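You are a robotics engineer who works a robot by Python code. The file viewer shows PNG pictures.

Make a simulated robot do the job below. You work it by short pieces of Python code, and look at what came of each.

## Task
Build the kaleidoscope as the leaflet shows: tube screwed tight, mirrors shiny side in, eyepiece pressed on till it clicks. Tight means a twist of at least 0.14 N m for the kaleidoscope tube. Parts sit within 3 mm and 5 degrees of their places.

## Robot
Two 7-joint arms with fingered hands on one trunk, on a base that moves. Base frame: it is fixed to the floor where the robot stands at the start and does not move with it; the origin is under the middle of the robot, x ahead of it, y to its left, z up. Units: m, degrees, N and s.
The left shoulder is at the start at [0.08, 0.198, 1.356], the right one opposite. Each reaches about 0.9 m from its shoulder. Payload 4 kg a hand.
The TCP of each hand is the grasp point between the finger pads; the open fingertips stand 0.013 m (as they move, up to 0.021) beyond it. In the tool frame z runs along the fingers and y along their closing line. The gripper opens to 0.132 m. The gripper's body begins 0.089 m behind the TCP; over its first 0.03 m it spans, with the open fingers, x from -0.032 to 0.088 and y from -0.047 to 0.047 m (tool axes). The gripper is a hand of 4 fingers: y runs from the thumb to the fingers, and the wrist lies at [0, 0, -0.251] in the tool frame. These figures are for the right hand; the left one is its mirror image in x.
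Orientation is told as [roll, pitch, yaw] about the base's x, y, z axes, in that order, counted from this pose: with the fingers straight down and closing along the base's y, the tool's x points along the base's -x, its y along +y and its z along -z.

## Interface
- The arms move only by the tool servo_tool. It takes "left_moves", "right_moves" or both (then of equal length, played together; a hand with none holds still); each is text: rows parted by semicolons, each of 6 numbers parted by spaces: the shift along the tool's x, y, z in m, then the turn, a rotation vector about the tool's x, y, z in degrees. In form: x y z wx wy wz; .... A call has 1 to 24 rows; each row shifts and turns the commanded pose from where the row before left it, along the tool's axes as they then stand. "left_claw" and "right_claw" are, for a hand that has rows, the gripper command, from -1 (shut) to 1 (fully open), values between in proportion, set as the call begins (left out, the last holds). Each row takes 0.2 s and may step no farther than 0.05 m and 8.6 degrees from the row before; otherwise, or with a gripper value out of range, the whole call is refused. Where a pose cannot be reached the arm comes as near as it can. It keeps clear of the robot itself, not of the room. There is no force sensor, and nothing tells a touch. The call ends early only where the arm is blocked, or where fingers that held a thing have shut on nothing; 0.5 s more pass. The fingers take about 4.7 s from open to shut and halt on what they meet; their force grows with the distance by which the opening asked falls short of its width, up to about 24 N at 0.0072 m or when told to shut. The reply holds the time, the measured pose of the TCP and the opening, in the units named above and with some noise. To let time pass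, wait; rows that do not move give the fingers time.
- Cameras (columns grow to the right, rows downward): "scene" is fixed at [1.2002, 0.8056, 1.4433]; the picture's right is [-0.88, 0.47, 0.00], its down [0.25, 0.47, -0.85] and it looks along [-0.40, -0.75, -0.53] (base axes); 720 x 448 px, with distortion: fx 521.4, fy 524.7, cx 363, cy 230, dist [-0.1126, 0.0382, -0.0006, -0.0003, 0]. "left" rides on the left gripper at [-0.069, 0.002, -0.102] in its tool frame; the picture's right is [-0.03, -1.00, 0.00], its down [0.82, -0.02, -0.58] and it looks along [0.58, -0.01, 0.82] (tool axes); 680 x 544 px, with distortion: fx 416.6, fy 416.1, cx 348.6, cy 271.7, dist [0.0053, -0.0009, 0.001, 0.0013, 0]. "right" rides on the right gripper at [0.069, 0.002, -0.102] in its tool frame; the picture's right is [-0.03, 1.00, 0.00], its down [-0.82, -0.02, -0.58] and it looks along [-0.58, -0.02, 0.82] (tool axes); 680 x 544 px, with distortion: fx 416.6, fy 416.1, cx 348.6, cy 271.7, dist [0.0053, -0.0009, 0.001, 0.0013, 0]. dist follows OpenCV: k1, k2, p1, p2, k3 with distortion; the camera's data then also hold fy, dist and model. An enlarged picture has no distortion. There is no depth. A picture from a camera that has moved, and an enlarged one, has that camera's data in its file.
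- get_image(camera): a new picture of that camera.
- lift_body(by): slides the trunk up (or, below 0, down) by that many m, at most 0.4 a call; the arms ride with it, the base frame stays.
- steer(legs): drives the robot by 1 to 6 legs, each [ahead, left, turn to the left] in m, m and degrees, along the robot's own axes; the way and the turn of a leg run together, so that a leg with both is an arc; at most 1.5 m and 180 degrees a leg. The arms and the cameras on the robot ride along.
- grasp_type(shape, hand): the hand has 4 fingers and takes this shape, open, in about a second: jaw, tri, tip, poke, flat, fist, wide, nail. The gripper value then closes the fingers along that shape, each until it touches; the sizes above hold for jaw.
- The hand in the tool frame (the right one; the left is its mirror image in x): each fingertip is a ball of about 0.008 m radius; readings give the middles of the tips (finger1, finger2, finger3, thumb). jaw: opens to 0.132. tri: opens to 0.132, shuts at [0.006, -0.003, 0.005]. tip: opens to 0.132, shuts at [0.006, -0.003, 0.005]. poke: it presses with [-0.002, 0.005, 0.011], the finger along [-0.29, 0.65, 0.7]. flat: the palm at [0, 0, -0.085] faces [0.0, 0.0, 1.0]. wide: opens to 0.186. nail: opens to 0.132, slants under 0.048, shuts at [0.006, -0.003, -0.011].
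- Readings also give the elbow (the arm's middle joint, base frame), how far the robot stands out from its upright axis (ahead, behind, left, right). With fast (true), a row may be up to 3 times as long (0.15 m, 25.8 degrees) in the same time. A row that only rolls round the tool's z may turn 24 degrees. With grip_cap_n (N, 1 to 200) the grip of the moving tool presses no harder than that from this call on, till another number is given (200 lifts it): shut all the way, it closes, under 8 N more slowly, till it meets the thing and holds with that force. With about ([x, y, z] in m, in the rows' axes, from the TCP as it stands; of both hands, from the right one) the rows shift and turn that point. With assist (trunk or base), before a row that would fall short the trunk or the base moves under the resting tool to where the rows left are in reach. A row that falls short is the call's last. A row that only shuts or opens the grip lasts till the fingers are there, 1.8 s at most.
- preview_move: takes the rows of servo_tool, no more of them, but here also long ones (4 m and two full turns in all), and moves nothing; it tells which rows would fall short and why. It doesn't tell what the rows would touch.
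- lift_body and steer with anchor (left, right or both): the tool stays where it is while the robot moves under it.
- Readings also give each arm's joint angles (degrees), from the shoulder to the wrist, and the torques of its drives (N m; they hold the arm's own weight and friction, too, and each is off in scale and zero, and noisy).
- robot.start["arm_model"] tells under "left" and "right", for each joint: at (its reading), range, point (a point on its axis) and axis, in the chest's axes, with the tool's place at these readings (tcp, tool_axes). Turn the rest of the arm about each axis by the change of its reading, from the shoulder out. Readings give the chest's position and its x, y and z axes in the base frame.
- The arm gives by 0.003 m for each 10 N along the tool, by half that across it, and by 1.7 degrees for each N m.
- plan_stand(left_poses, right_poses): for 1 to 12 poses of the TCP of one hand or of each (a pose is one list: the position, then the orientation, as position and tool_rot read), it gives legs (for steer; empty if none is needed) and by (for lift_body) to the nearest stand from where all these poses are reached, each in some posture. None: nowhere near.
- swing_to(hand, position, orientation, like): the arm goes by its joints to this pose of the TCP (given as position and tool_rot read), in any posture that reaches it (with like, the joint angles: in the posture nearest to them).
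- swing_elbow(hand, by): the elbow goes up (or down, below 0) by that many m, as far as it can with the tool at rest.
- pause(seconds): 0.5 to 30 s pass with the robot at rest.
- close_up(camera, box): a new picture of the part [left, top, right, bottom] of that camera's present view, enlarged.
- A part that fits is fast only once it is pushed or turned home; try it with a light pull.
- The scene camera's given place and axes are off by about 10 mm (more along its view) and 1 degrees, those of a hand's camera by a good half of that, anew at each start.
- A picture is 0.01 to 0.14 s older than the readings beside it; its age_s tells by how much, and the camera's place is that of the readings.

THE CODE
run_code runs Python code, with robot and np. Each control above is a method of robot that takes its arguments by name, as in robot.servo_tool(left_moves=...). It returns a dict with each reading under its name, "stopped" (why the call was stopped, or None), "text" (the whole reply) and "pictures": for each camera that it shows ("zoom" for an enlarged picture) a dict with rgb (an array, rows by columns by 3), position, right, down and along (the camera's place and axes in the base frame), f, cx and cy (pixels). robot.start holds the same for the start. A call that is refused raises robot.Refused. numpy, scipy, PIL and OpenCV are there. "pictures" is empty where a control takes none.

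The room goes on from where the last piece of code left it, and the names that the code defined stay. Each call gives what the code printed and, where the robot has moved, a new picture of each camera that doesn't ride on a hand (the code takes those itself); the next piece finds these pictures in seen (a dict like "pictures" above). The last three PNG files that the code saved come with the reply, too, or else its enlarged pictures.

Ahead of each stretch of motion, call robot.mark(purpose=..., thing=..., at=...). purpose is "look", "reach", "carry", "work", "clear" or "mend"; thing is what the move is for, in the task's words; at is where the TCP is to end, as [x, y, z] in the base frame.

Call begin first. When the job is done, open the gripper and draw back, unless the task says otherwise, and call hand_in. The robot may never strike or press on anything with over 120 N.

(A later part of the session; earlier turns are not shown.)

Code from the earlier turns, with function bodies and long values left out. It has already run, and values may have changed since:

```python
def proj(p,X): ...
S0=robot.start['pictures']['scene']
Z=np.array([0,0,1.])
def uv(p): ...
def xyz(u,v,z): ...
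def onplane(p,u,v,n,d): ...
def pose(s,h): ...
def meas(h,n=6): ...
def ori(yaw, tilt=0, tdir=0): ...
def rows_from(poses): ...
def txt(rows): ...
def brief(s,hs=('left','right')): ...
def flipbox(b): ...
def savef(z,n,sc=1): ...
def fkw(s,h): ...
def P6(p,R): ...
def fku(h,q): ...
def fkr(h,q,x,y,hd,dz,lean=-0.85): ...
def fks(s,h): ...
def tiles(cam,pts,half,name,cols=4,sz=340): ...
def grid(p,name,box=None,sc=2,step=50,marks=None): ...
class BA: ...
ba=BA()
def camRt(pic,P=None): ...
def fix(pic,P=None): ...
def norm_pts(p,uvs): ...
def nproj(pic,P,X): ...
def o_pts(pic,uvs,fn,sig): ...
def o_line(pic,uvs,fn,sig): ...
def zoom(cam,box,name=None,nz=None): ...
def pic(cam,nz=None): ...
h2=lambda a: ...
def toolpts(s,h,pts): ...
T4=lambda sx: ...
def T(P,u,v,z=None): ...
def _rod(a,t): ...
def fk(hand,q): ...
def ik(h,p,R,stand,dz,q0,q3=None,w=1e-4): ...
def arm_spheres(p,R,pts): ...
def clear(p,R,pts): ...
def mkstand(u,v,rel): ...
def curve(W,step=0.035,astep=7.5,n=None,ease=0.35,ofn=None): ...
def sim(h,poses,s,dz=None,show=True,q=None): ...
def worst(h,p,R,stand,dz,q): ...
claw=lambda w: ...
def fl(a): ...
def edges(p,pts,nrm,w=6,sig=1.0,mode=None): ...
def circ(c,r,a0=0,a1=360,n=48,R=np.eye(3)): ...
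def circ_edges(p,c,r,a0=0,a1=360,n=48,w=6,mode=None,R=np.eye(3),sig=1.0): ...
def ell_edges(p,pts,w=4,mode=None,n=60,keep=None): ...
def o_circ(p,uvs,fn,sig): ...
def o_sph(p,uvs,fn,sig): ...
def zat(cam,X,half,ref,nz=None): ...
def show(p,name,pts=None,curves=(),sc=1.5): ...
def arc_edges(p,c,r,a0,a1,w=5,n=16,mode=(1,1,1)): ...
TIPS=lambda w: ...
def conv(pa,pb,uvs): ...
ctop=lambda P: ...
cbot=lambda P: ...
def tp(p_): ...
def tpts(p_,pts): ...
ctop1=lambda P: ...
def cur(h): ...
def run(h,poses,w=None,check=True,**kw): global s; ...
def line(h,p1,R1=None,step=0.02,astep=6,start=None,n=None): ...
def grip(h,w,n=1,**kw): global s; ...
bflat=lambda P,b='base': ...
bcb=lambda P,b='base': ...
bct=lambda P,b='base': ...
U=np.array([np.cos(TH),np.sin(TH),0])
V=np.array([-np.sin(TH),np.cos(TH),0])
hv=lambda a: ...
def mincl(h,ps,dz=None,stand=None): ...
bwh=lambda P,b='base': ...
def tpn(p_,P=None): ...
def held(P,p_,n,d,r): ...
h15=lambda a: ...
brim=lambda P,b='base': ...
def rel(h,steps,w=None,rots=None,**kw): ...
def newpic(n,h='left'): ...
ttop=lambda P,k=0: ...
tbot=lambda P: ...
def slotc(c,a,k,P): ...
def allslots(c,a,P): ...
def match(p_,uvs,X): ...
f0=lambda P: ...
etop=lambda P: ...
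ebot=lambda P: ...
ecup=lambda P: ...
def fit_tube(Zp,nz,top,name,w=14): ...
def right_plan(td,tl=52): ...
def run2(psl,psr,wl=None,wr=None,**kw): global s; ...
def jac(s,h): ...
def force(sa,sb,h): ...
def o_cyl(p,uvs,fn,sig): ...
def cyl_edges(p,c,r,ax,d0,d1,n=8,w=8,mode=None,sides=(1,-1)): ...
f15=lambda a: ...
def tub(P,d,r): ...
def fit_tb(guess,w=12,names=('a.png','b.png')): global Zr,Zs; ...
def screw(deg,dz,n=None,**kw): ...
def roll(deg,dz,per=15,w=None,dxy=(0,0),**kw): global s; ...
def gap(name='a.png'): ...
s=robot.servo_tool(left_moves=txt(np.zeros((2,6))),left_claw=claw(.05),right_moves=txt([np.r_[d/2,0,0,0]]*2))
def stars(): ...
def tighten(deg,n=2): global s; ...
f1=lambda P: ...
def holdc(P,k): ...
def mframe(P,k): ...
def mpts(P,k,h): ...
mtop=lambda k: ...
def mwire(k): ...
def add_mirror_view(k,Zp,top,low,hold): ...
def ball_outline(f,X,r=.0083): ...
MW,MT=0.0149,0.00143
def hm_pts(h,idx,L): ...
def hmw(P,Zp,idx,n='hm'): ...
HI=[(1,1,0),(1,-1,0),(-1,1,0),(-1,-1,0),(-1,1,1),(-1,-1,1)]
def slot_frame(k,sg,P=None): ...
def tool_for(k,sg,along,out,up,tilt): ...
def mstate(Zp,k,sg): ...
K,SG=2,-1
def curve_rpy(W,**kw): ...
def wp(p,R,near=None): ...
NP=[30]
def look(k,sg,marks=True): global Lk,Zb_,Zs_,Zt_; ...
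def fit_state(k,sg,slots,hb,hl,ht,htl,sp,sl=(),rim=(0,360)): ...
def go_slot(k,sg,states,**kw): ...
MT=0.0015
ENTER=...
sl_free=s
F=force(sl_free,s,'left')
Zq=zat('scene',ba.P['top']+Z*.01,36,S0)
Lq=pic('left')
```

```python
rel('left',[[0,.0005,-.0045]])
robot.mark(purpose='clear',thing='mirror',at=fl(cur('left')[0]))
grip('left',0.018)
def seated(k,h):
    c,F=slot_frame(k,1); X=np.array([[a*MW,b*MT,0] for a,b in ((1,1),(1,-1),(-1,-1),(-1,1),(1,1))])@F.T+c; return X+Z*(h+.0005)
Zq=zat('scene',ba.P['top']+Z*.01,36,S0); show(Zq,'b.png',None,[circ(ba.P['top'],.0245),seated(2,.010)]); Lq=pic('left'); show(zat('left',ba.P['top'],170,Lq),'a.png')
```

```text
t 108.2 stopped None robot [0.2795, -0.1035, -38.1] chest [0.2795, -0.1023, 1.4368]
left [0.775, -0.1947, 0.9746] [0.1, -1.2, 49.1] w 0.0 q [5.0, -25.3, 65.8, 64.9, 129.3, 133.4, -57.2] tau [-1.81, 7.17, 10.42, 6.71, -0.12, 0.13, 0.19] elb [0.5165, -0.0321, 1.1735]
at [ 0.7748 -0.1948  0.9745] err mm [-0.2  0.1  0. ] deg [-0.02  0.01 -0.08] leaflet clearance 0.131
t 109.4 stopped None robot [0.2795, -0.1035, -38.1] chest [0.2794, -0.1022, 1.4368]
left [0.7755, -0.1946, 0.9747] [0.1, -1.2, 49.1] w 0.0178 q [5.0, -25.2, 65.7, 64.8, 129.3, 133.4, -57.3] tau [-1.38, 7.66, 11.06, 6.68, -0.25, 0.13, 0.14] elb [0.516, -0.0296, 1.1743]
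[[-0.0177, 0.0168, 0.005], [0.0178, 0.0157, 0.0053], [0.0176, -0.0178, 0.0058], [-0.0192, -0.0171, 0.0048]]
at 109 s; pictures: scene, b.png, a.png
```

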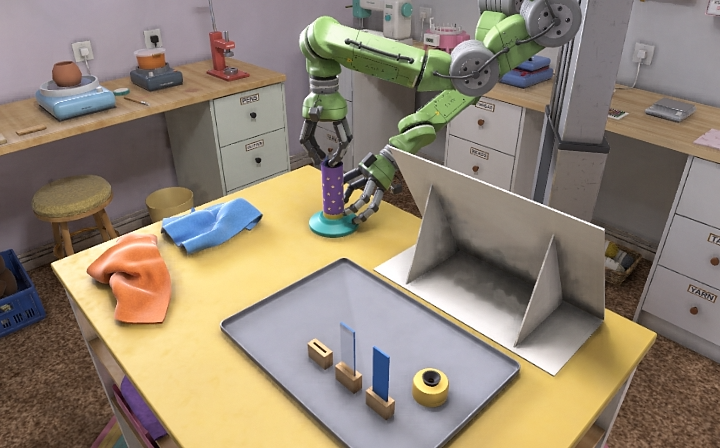

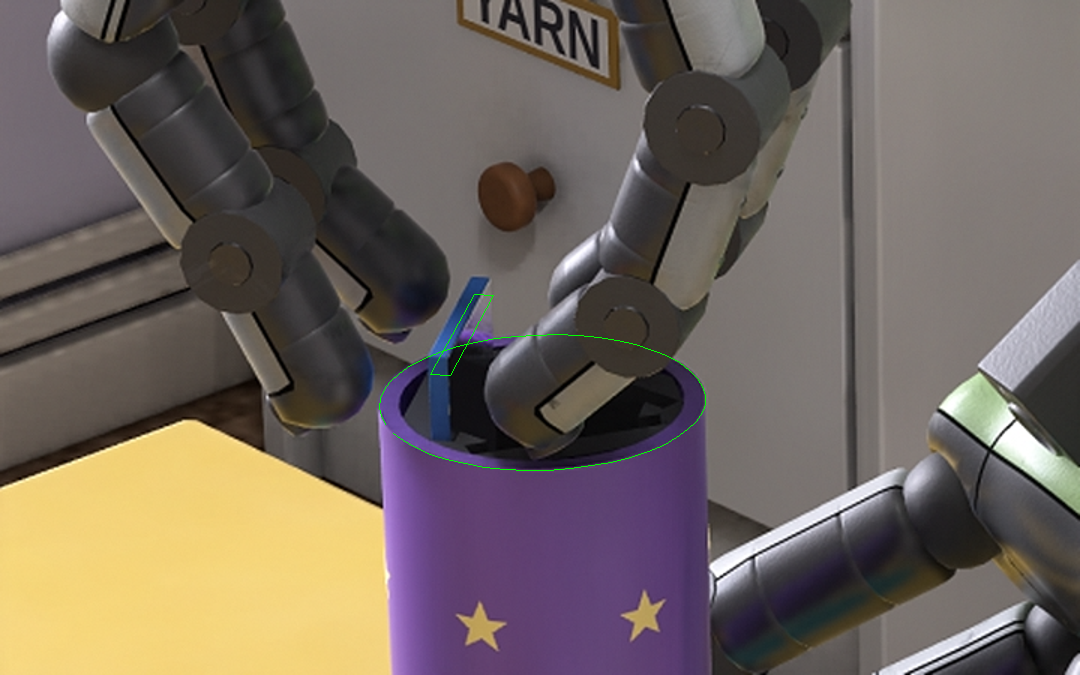

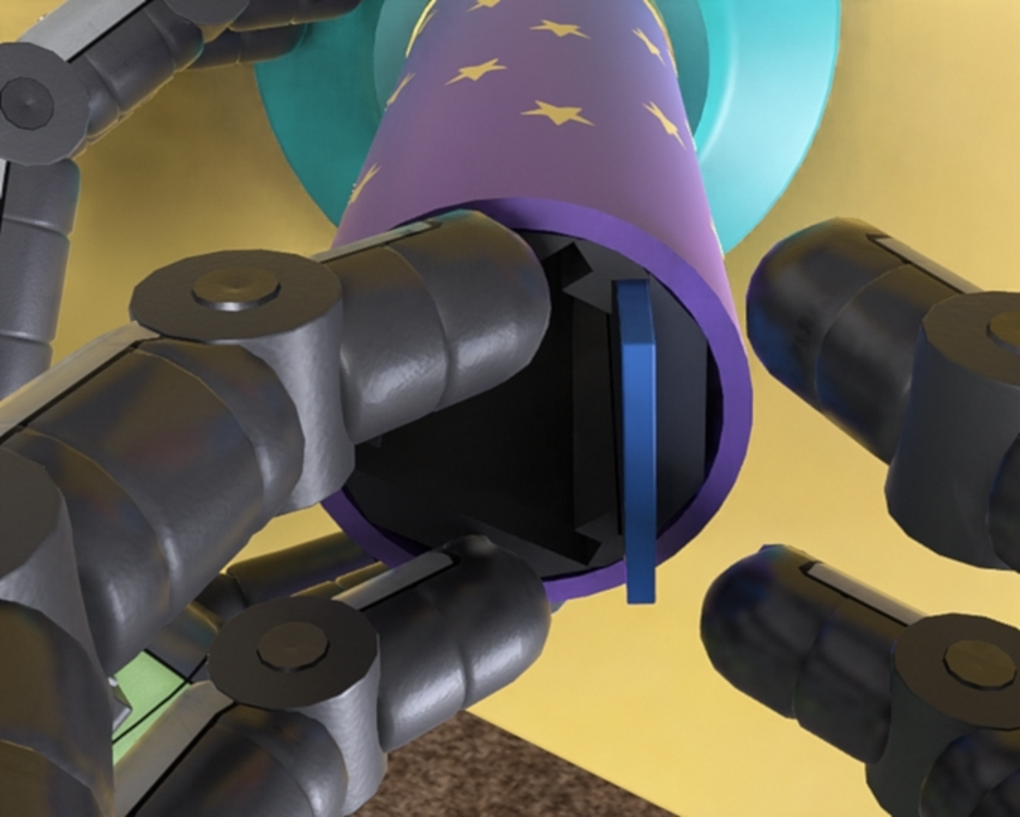

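```python
def to_mirror(k,tilt=0):
    global Lm,Zm_
    pl,Rl=cur('left'); w0=wp(pl,Rl,near=110); YM=np.degrees(ba.P['hyaw'][0])+90; Rg=ori(YM,tilt,YM); w1=wp(mtop(k)+Z*.032,Rg,near=110)
    mid=(np.array(w0)+np.array(w1))/2
    W=[w0,[*(pl+Z*.028),*w0[3:]],[*xyz(.83,-.31,1.025),*mid[3:]],[*(mtop(k)-V*.035-U*.02+Z*.065),*w1[3:]],w1]
    ps=curve_rpy(W,step=.036); ps[0]=(pl,Rl); assert mincl('left',ps)>0.02
    robot.mark(purpose='reach',thing='mirror',at=fl(mtop(k)-Z*.003)); run('left',ps,w=0.018)
    NP[0]+=1; n='n%d'%NP[0]; ba.par(n,np.zeros(6),[.0012]*3+[.0015]*3); Lm=pic('left',n); Zm_=zat('left',mtop(k)-Z*.035,135,Lm); show(Zm_,'a.png',proj(fix(Zm_),mwire(k)),sc=2)
    zs=zat('scene',mtop(k)-Z*.04,80,S0); show(zs,'b.png',proj(fix(zs),mwire(k)),sc=1)
to_mirror(2)
```

```text
[0.108 0.101 0.086 0.073 0.06  0.051 0.044 0.041 0.04  0.04  0.042 0.045
 0.048 0.053 0.063 0.076 0.084] [ 67.  33.  31.  25. 146. 107. -47.]
t 113.3 stopped None robot [0.2795, -0.1035, -38.1] chest [0.2796, -0.1009, 1.437]
left [0.9536, 0.2801, 0.9549] [0.0, 0.3, 106.7] w 0.0177 q [67.9, 33.7, 25.4, 31.4, 144.7, 110.2, -48.5] tau [-1.89, 17.98, 11.99, 6.84, -0.29, 0.01, 0.22] elb [0.6865, 0.1309, 1.2357]
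at [0.9542 0.2799 0.9546] err mm [-1.2  3.7 -1. ] deg [-0.33 -0.16  0.24] leaflet clearance 0.108
at 113 s; pictures: scene, a.png, b.png
```

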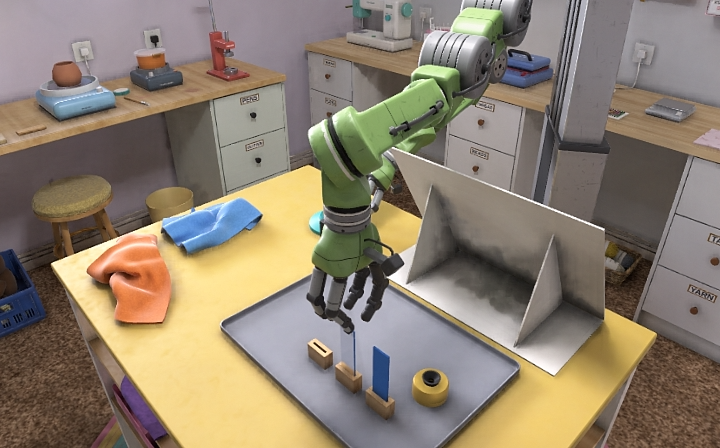

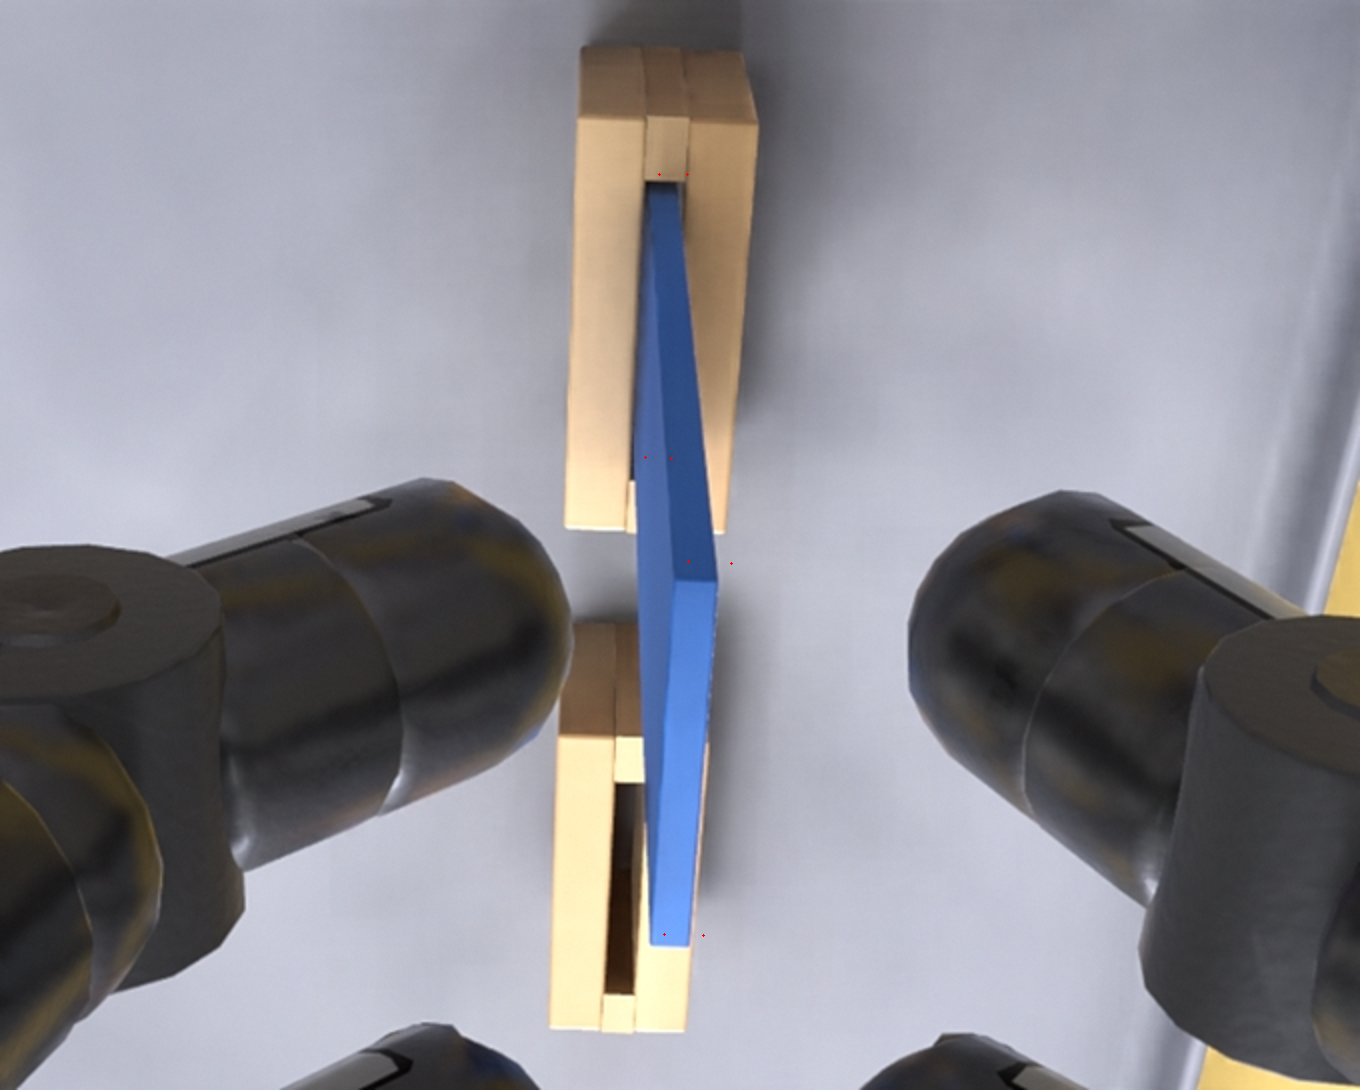

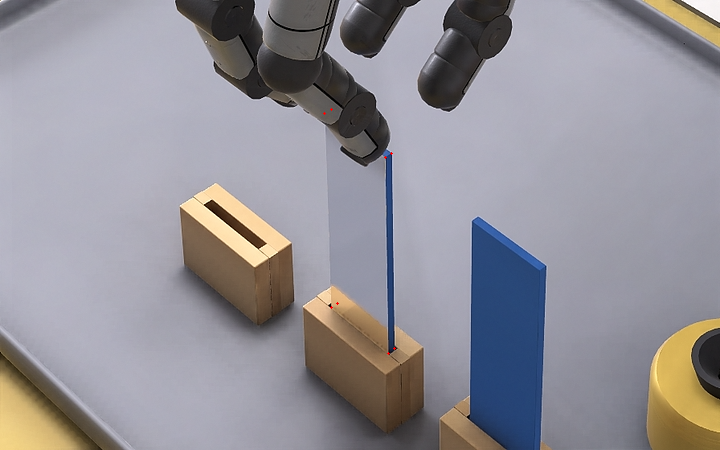

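```python
add_mirror_view(2,Zm_,[(690,946),(650,945),(675,581),(718,582)],[(649,188),(678,189)],[(725,533),(759,121),(577,116),(744,53),(581,46)])
def down_on(k,tilt=0):
    global Lg,Zg
    pl,Rl=tpn(Lm); YM=np.degrees(ba.P['hyaw'][0]+ba.P['m%d'%k][4])+90-1; Rg=ori(YM,tilt,YM); pg=mtop(k)-Rg@np.array([.0003,0,-.003])
    ps=curve_rpy([wp(pl,Rl),wp(pg+Z*.017,Rg),wp(pg,Rg)],step=.01); ps[0]=(pl,Rl); run('left',ps,w=0.014)
    NP[0]+=1; n='n%d'%NP[0]; ba.par(n,np.zeros(6),[.0012]*3+[.0015]*3); Lg=pic('left',n); Zg=zat('left',mtop(k)-Z*.007,135,Lg); show(Zg,'a.png',sc=2)
down_on(2)
```

```text
{'hs1': 1.13, 'ms1': 0.68, 'hs2': 0.75, 'ms2': 0.87, 'hs3': 0.67, 'ms3': 0.54, 'mh1': 0.42, 'hh1': 0.54, 'mh2': 0.55, 'hh2': 0.68}
[0.00887465 0.02175852 0.02966836] [0.00143385 0.01486075 0.12000069] [16.30250803] [ 0.0007 -0.0008 -0.0013 -0.0004 -0.0003 -0.0009] [ 0.9943 -0.0025  0.9235] [ 0.21 -0.02  0.1 ]
top in tool [0.0053 0.0008 0.0317]
t 114.7 stopped None robot [0.2795, -0.1035, -38.1] chest [0.2797, -0.1008, 1.437]
left [0.9547, 0.2735, 0.9203] [0.1, -0.2, 105.4] w 0.015 q [67.0, 36.3, 19.1, 29.8, 147.8, 102.8, -45.4] tau [-1.41, 17.58, 11.97, 6.74, -0.21, 0.15, 0.14] elb [0.6901, 0.1252, 1.2316]
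at [0.9559 0.2732 0.9214] err mm [ 0.8 -3.   0.9] deg [ 0.17 -0.04  0.02] leaflet clearance 0.098
at 115 s; pictures: scene, a.png
```

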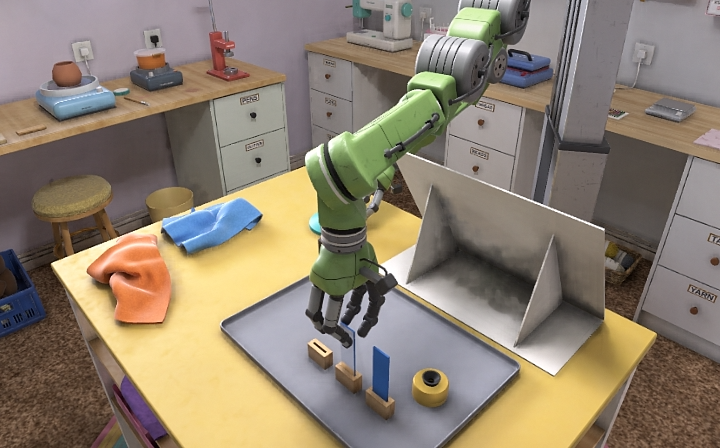

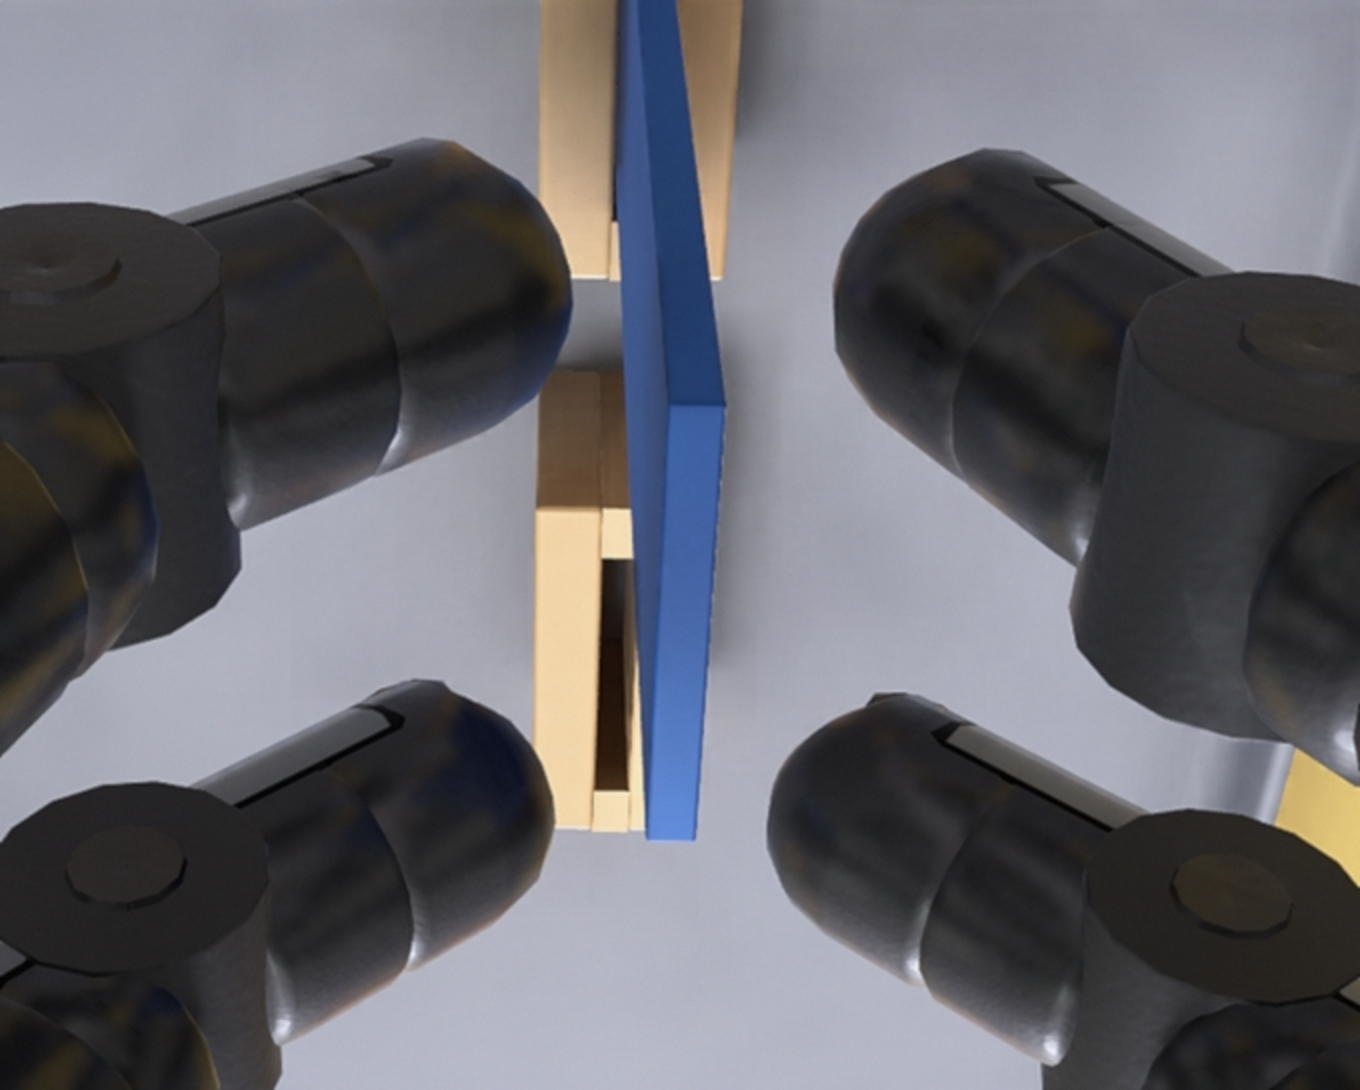

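```python
def grasp_fit(k,top,extra):
    ba.obs['g1']=o_pts(Zg,h2(top),lambda P:mpts(P,k,P['md'][2]),.8)
    ba.obs['g2']=o_pts(Zg,h2([a for a,b in extra]),lambda P:np.array([holdc(P,b[0])[b[1]] for a,b in extra]),1.0)
    ba.solve([Zg['nz']],['g1','g2']); p,R=tpn(Zg); d=R.T@(mtop(k)-p); print(ba.P[Zg['nz']].round(4),'top in tool',d.round(4)); return d,R
d,R=grasp_fit(2,[(695,841),(647,840),(669,405),(725,406)],[((723,281),(2,0)),((536,507),(1,2))])
```

```text
{'g1': 0.16, 'g2': 0.83}
[ 0.0003 -0.0014 -0.0012  0.     -0.0005 -0.0006] top in tool [-0.0009  0.0002 -0.0019]
at 115 s; pictures: none, as the robot has not moved
```

```python
def pinch_lift(d,R,k):
    rel('left',[R@(d-np.array([.0001,0,-.0028]))]+[[0,0,0]]*3,w=0,grip_cap_n=10); print(s['left_fingertips'])
    if s['left_grip_width']>0.002: grip('left',0)
    robot.mark(purpose='carry',thing='mirror',at=fl(slot_frame(k,1)[0]+Z*.028))
    rel('left',[[0,0,.004],[0,0,.008],[0,0,.01],[0,0,.011],[0,0,.011]])
    global Lh,Zh,Zhs
    NP[0]+=1; n='n%d'%NP[0]; ba.par(n,np.zeros(6),[.0012]*3+[.0015]*3); Lh=pic('left',n); Zh=zat('left',tpts(Lh,[[0,0,.035]]),165,Lh); show(Zh,'a.png',sc=2)
    Zhs=zat('scene',tpts(Lh,[[0,0,.055]]),80,S0); show(Zhs,'b.png',sc=2)
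pinch_lift(d,R,1)
```

```text
t 116.0 stopped None robot [0.2795, -0.1035, -38.1] chest [0.2792, -0.1007, 1.437]
left [0.9538, 0.274, 0.9203] [0.0, -0.2, 105.4] w 0.0001 q [67.2, 36.6, 18.8, 29.7, 147.9, 102.5, -45.4] tau [-1.03, 18.63, 11.38, 6.39, -0.14, 0.06, 0.11] elb [0.6892, 0.1258, 1.2329]
at [0.9546 0.2753 0.9203] err mm [-0.9  1.1 -0.2] deg [-0.09 -0.    0.01] leaflet clearance 0.098
[[-0.0178, 0.009, 0.0053], [0.0177, 0.0037, 0.004], [0.0185, -0.0041, 0.0045], [-0.019, -0.0043, 0.0047]]
t 117.5 stopped None robot [0.2795, -0.1035, -38.1] chest [0.2795, -0.1009, 1.437]
left [0.9543, 0.2733, 0.9635] [0.0, -0.2, 105.4] w 0.0001 q [67.1, 31.9, 28.0, 32.6, 142.8, 112.9, -50.4] tau [-1.44, 18.22, 11.76, 6.56, -0.15, -0.03, 0.18] elb [0.6837, 0.1223, 1.2358]
at [0.9531 0.2738 0.9645] err mm [-1.5 -1.5  0.2] deg [ 0.06  0.05 -0.05] leaflet clearance 0.109
at 117 s; pictures: scene, a.png, b.png
```

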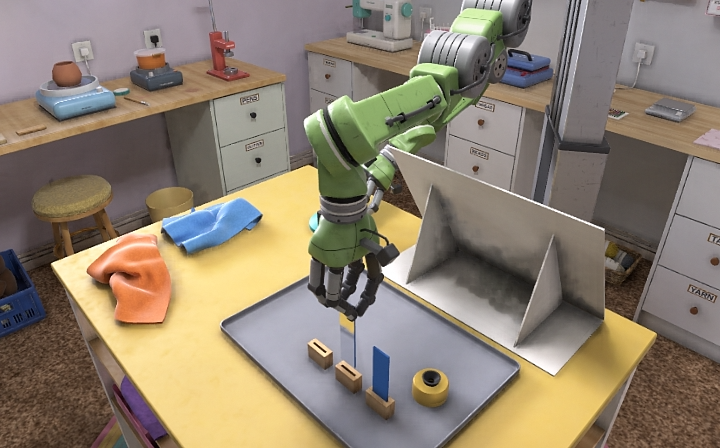

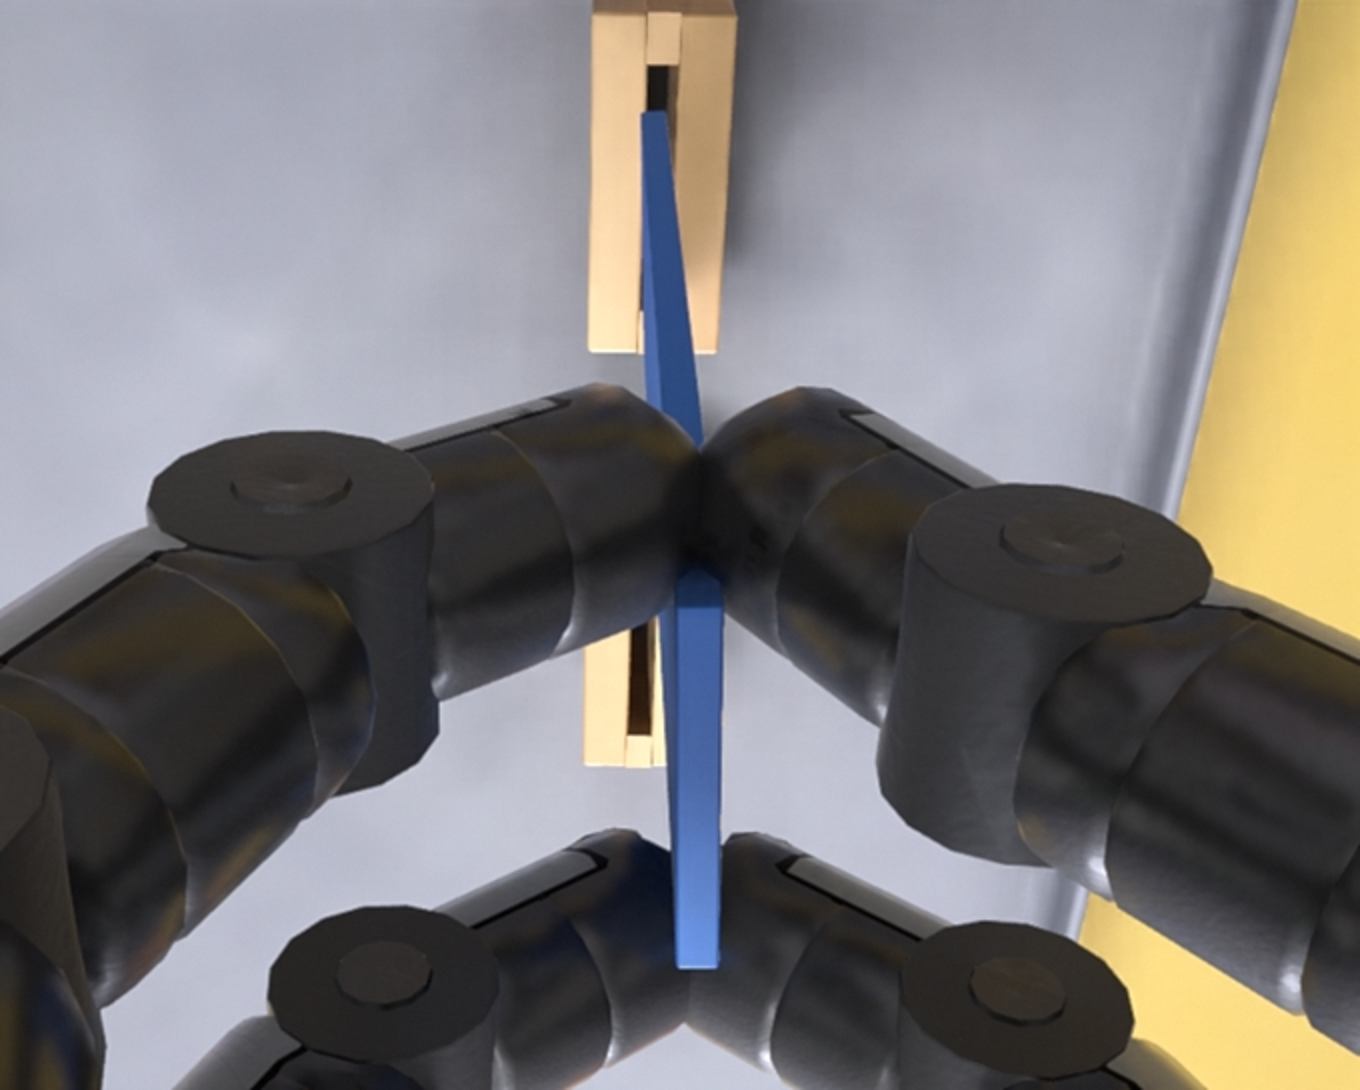

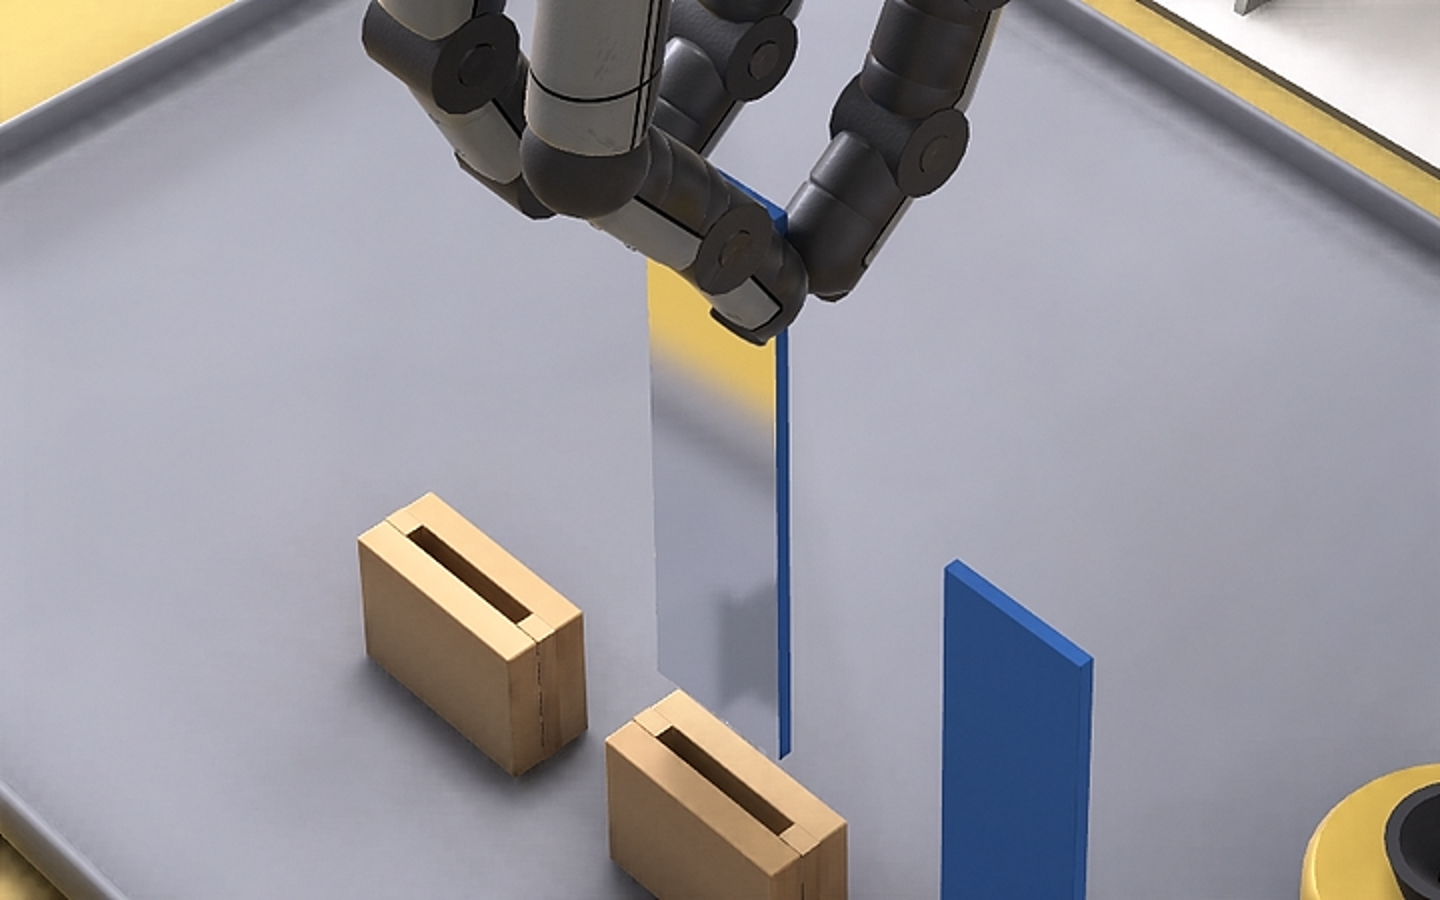

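```python
def inhand(k,hp,sp,hold):
    ba.par('hm',[0,0,-.003,0,0,-.05],[.002]*3+[.03]*3,force=True)
    ba.obs['k1']=o_pts(Zh,h2(hp),lambda P:hmw(P,Zh,HI),.6)
    ba.obs['k2']=o_pts(Zhs,h2(sp),lambda P:hmw(P,Zh,[(1,-1,1),(-1,-1,1),(-1,1,1),(-1,1,0)]),.6)
    ba.obs['k3']=o_pts(Zh,h2(hold),lambda P:holdc(P,k)[:3],.8)
    ba.solve(['hm',Zh['nz']],['k1','k2','k3']); print(ba.P['hm'][:3].round(4),np.degrees(ba.P['hm'][3:]).round(2))
def carry(k,sg):
    pt,Rt=tool_for(k,sg,.0105,0,.016,6); pl,Rl=tpn(Zh); w0=wp(pl,Rl,110); w1=wp(pt,Rt,110); m=lambda a:(np.array(w0)*(1-a)+np.array(w1)*a)[3:]
    W=[w0,[*xyz(.94,-.19,1.055),*m(.3)],[*xyz(.79,-.36,1.115),*m(.75)],wp(pt+Z*.01,Rt,110),w1]
    ps=curve_rpy(W,step=.031); ps[0]=(pl,Rl); assert mincl('left',ps)>.02; run('left',ps)
inhand(2,[(677,968),(719,968),(676,605),(724,605),(642,112),(666,111)],[(659,672),(780,759),(791,753),(787,211)],[(716,354),(737,13),(592,12)])
K,SG=1,1
carry(K,SG); look(K,SG)
```

```text
{'k1': 0.37, 'k2': 0.9, 'k3': 0.74}
[-0.0012  0.0003 -0.0037] [-0.05  0.48 -3.39]
[0.077 0.068 0.062 0.058 0.056 0.054 0.054 0.054 0.054 0.053 0.054 0.054
 0.056 0.059 0.063 0.07  0.078 0.088 0.098 0.11  0.115] [  7. -41.  90.  70. 120. 153. -12.]
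t 122.2 stopped None robot [0.2796, -0.1035, -38.1] chest [0.279, -0.1028, 1.4369]
left [0.7531, -0.1844, 1.0909] [-0.6, 5.5, 109.9] w 0.0001 q [7.5, -37.5, 83.6, 75.0, 114.5, 158.0, -16.5] tau [-1.03, 6.34, 11.21, 6.07, -0.08, 0.19, 0.14] elb [0.5023, -0.0191, 1.209]
at [ 0.753  -0.186   1.0895] err mm [-0.1 -1.3 -1.9] deg [ 0.08 -0.17 -0.17] leaflet clearance 0.158
at 122 s; pictures: scene, a.png, c.png, b.png
```

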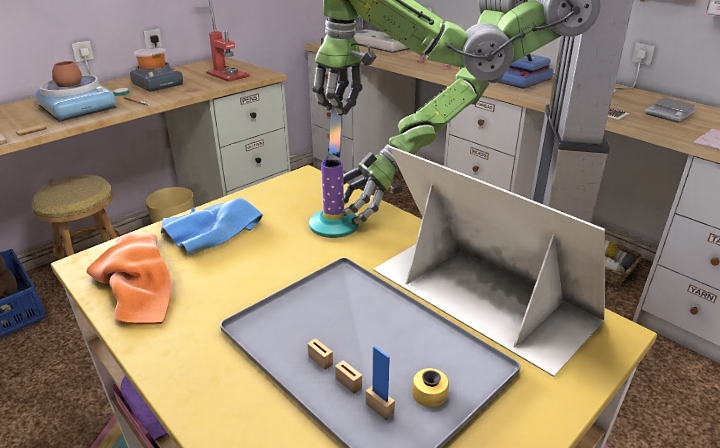

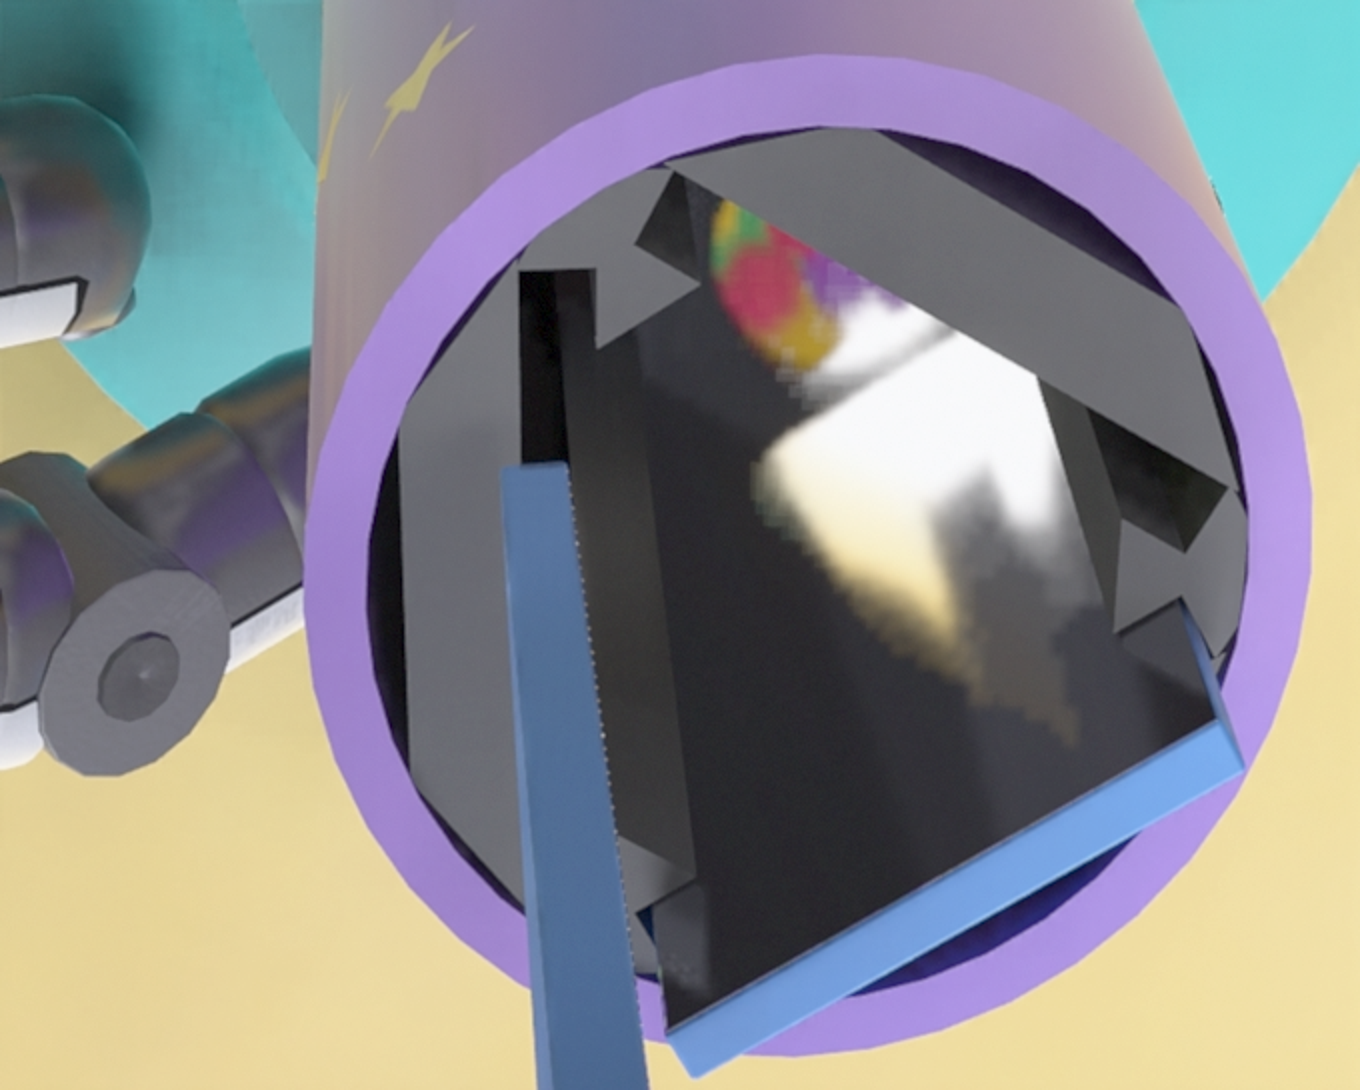

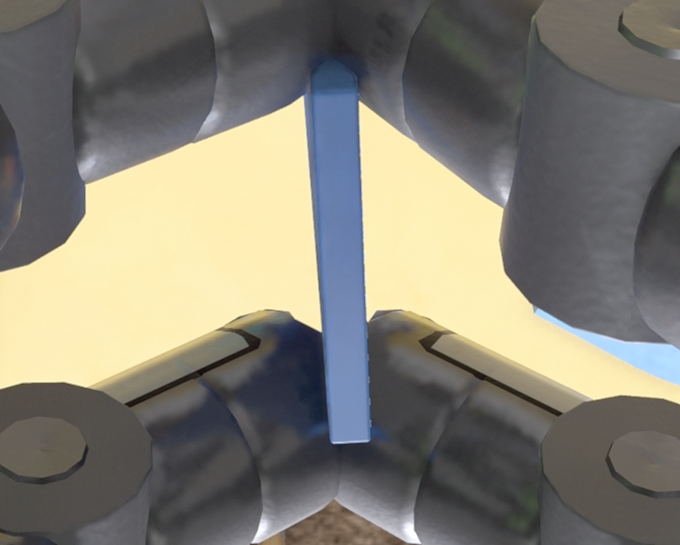

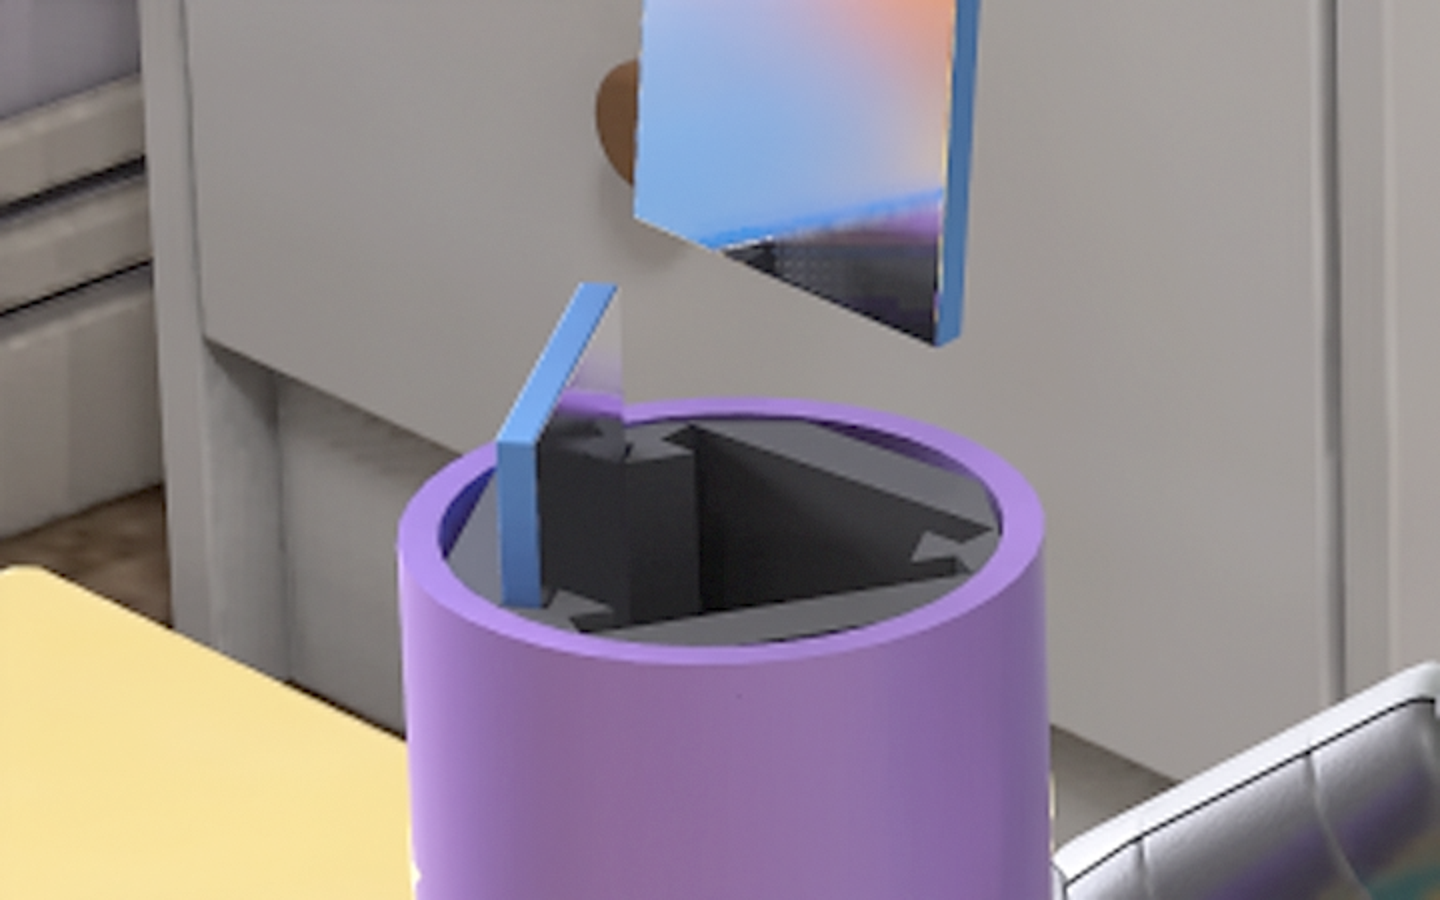

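```python
X=fit_state(K,SG,[(519,270),(596,268),(674,171),(636,244),(1228,487),(1185,552),(1182,597),(1212,657),(637,914)],
  [((501,466),(-1,1,1)),((569,461),(-1,-1,1))],[((537,1088),(1,1)),((650,1088),(-1,-1))],
  [((331,443),(1,1,0)),((372,442),(1,-1,0))],[((313,120),1),((360,120),-1)],
  [((937,347),(-1,-1,1)),((960,338),(-1,1,1)),((634,216),(1,-1,1))],[((956,5),(-1,-1)),((980,5),(-1,1)),((643,5),(1,-1))])
```

```text
{'q0': 0.22, 'q1': 0.42, 'qp0': 0.42, 'qp1': 0.71, 'qp2': 0.99, 'ql00': 0.51, 'ql01': 0.99, 'ql10': 0.42, 'ql11': 0.1, 'ql12': 0.06, 'qt0': 0.26, 'qt1': 0.35}
hm [-0.0012 -0.0002 -0.0039] [-0.6   0.5  -5.94] top [ 0.7662 -0.187   0.9582] [83.4] [-0.0006 -0.0014 -0.0011 -0.0001  0.0001  0.0004]
near corner (along,out,up) mm [11.74  1.46 14.51] far corner [-17.87   0.25  17.62] tilt in plane 6.16 out of plane -0.37 yaw -2.32
at 122 s; pictures: none, as the robot has not moved
```

```python
sl_free=s
go_slot(K,SG,[(10.8,.1,12,6),(10,-.5,7,6),(9.8,-.6,2.5,6),(9.8,-.6,0,6),(9.8,-.6,-1.1,6)])
look(K,SG)
```

```text
t 123.6 stopped None robot [0.2795, -0.1035, -38.1] chest [0.2786, -0.1029, 1.4369]
left [0.7542, -0.1869, 1.075] [-0.9, 5.5, 107.8] w 0.0001 q [7.2, -37.5, 81.7, 74.6, 120.6, 150.9, -12.2] tau [-1.33, 5.93, 10.81, 6.79, -0.15, 0.12, 0.14] elb [0.4972, -0.0176, 1.2069]
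at [ 0.753  -0.187   1.0742] err mm [-0.2 -1.   0.4] deg [-0.15  0.31  0.27] leaflet clearance 0.153
at 124 s; pictures: scene, a.png, c.png, b.png
```

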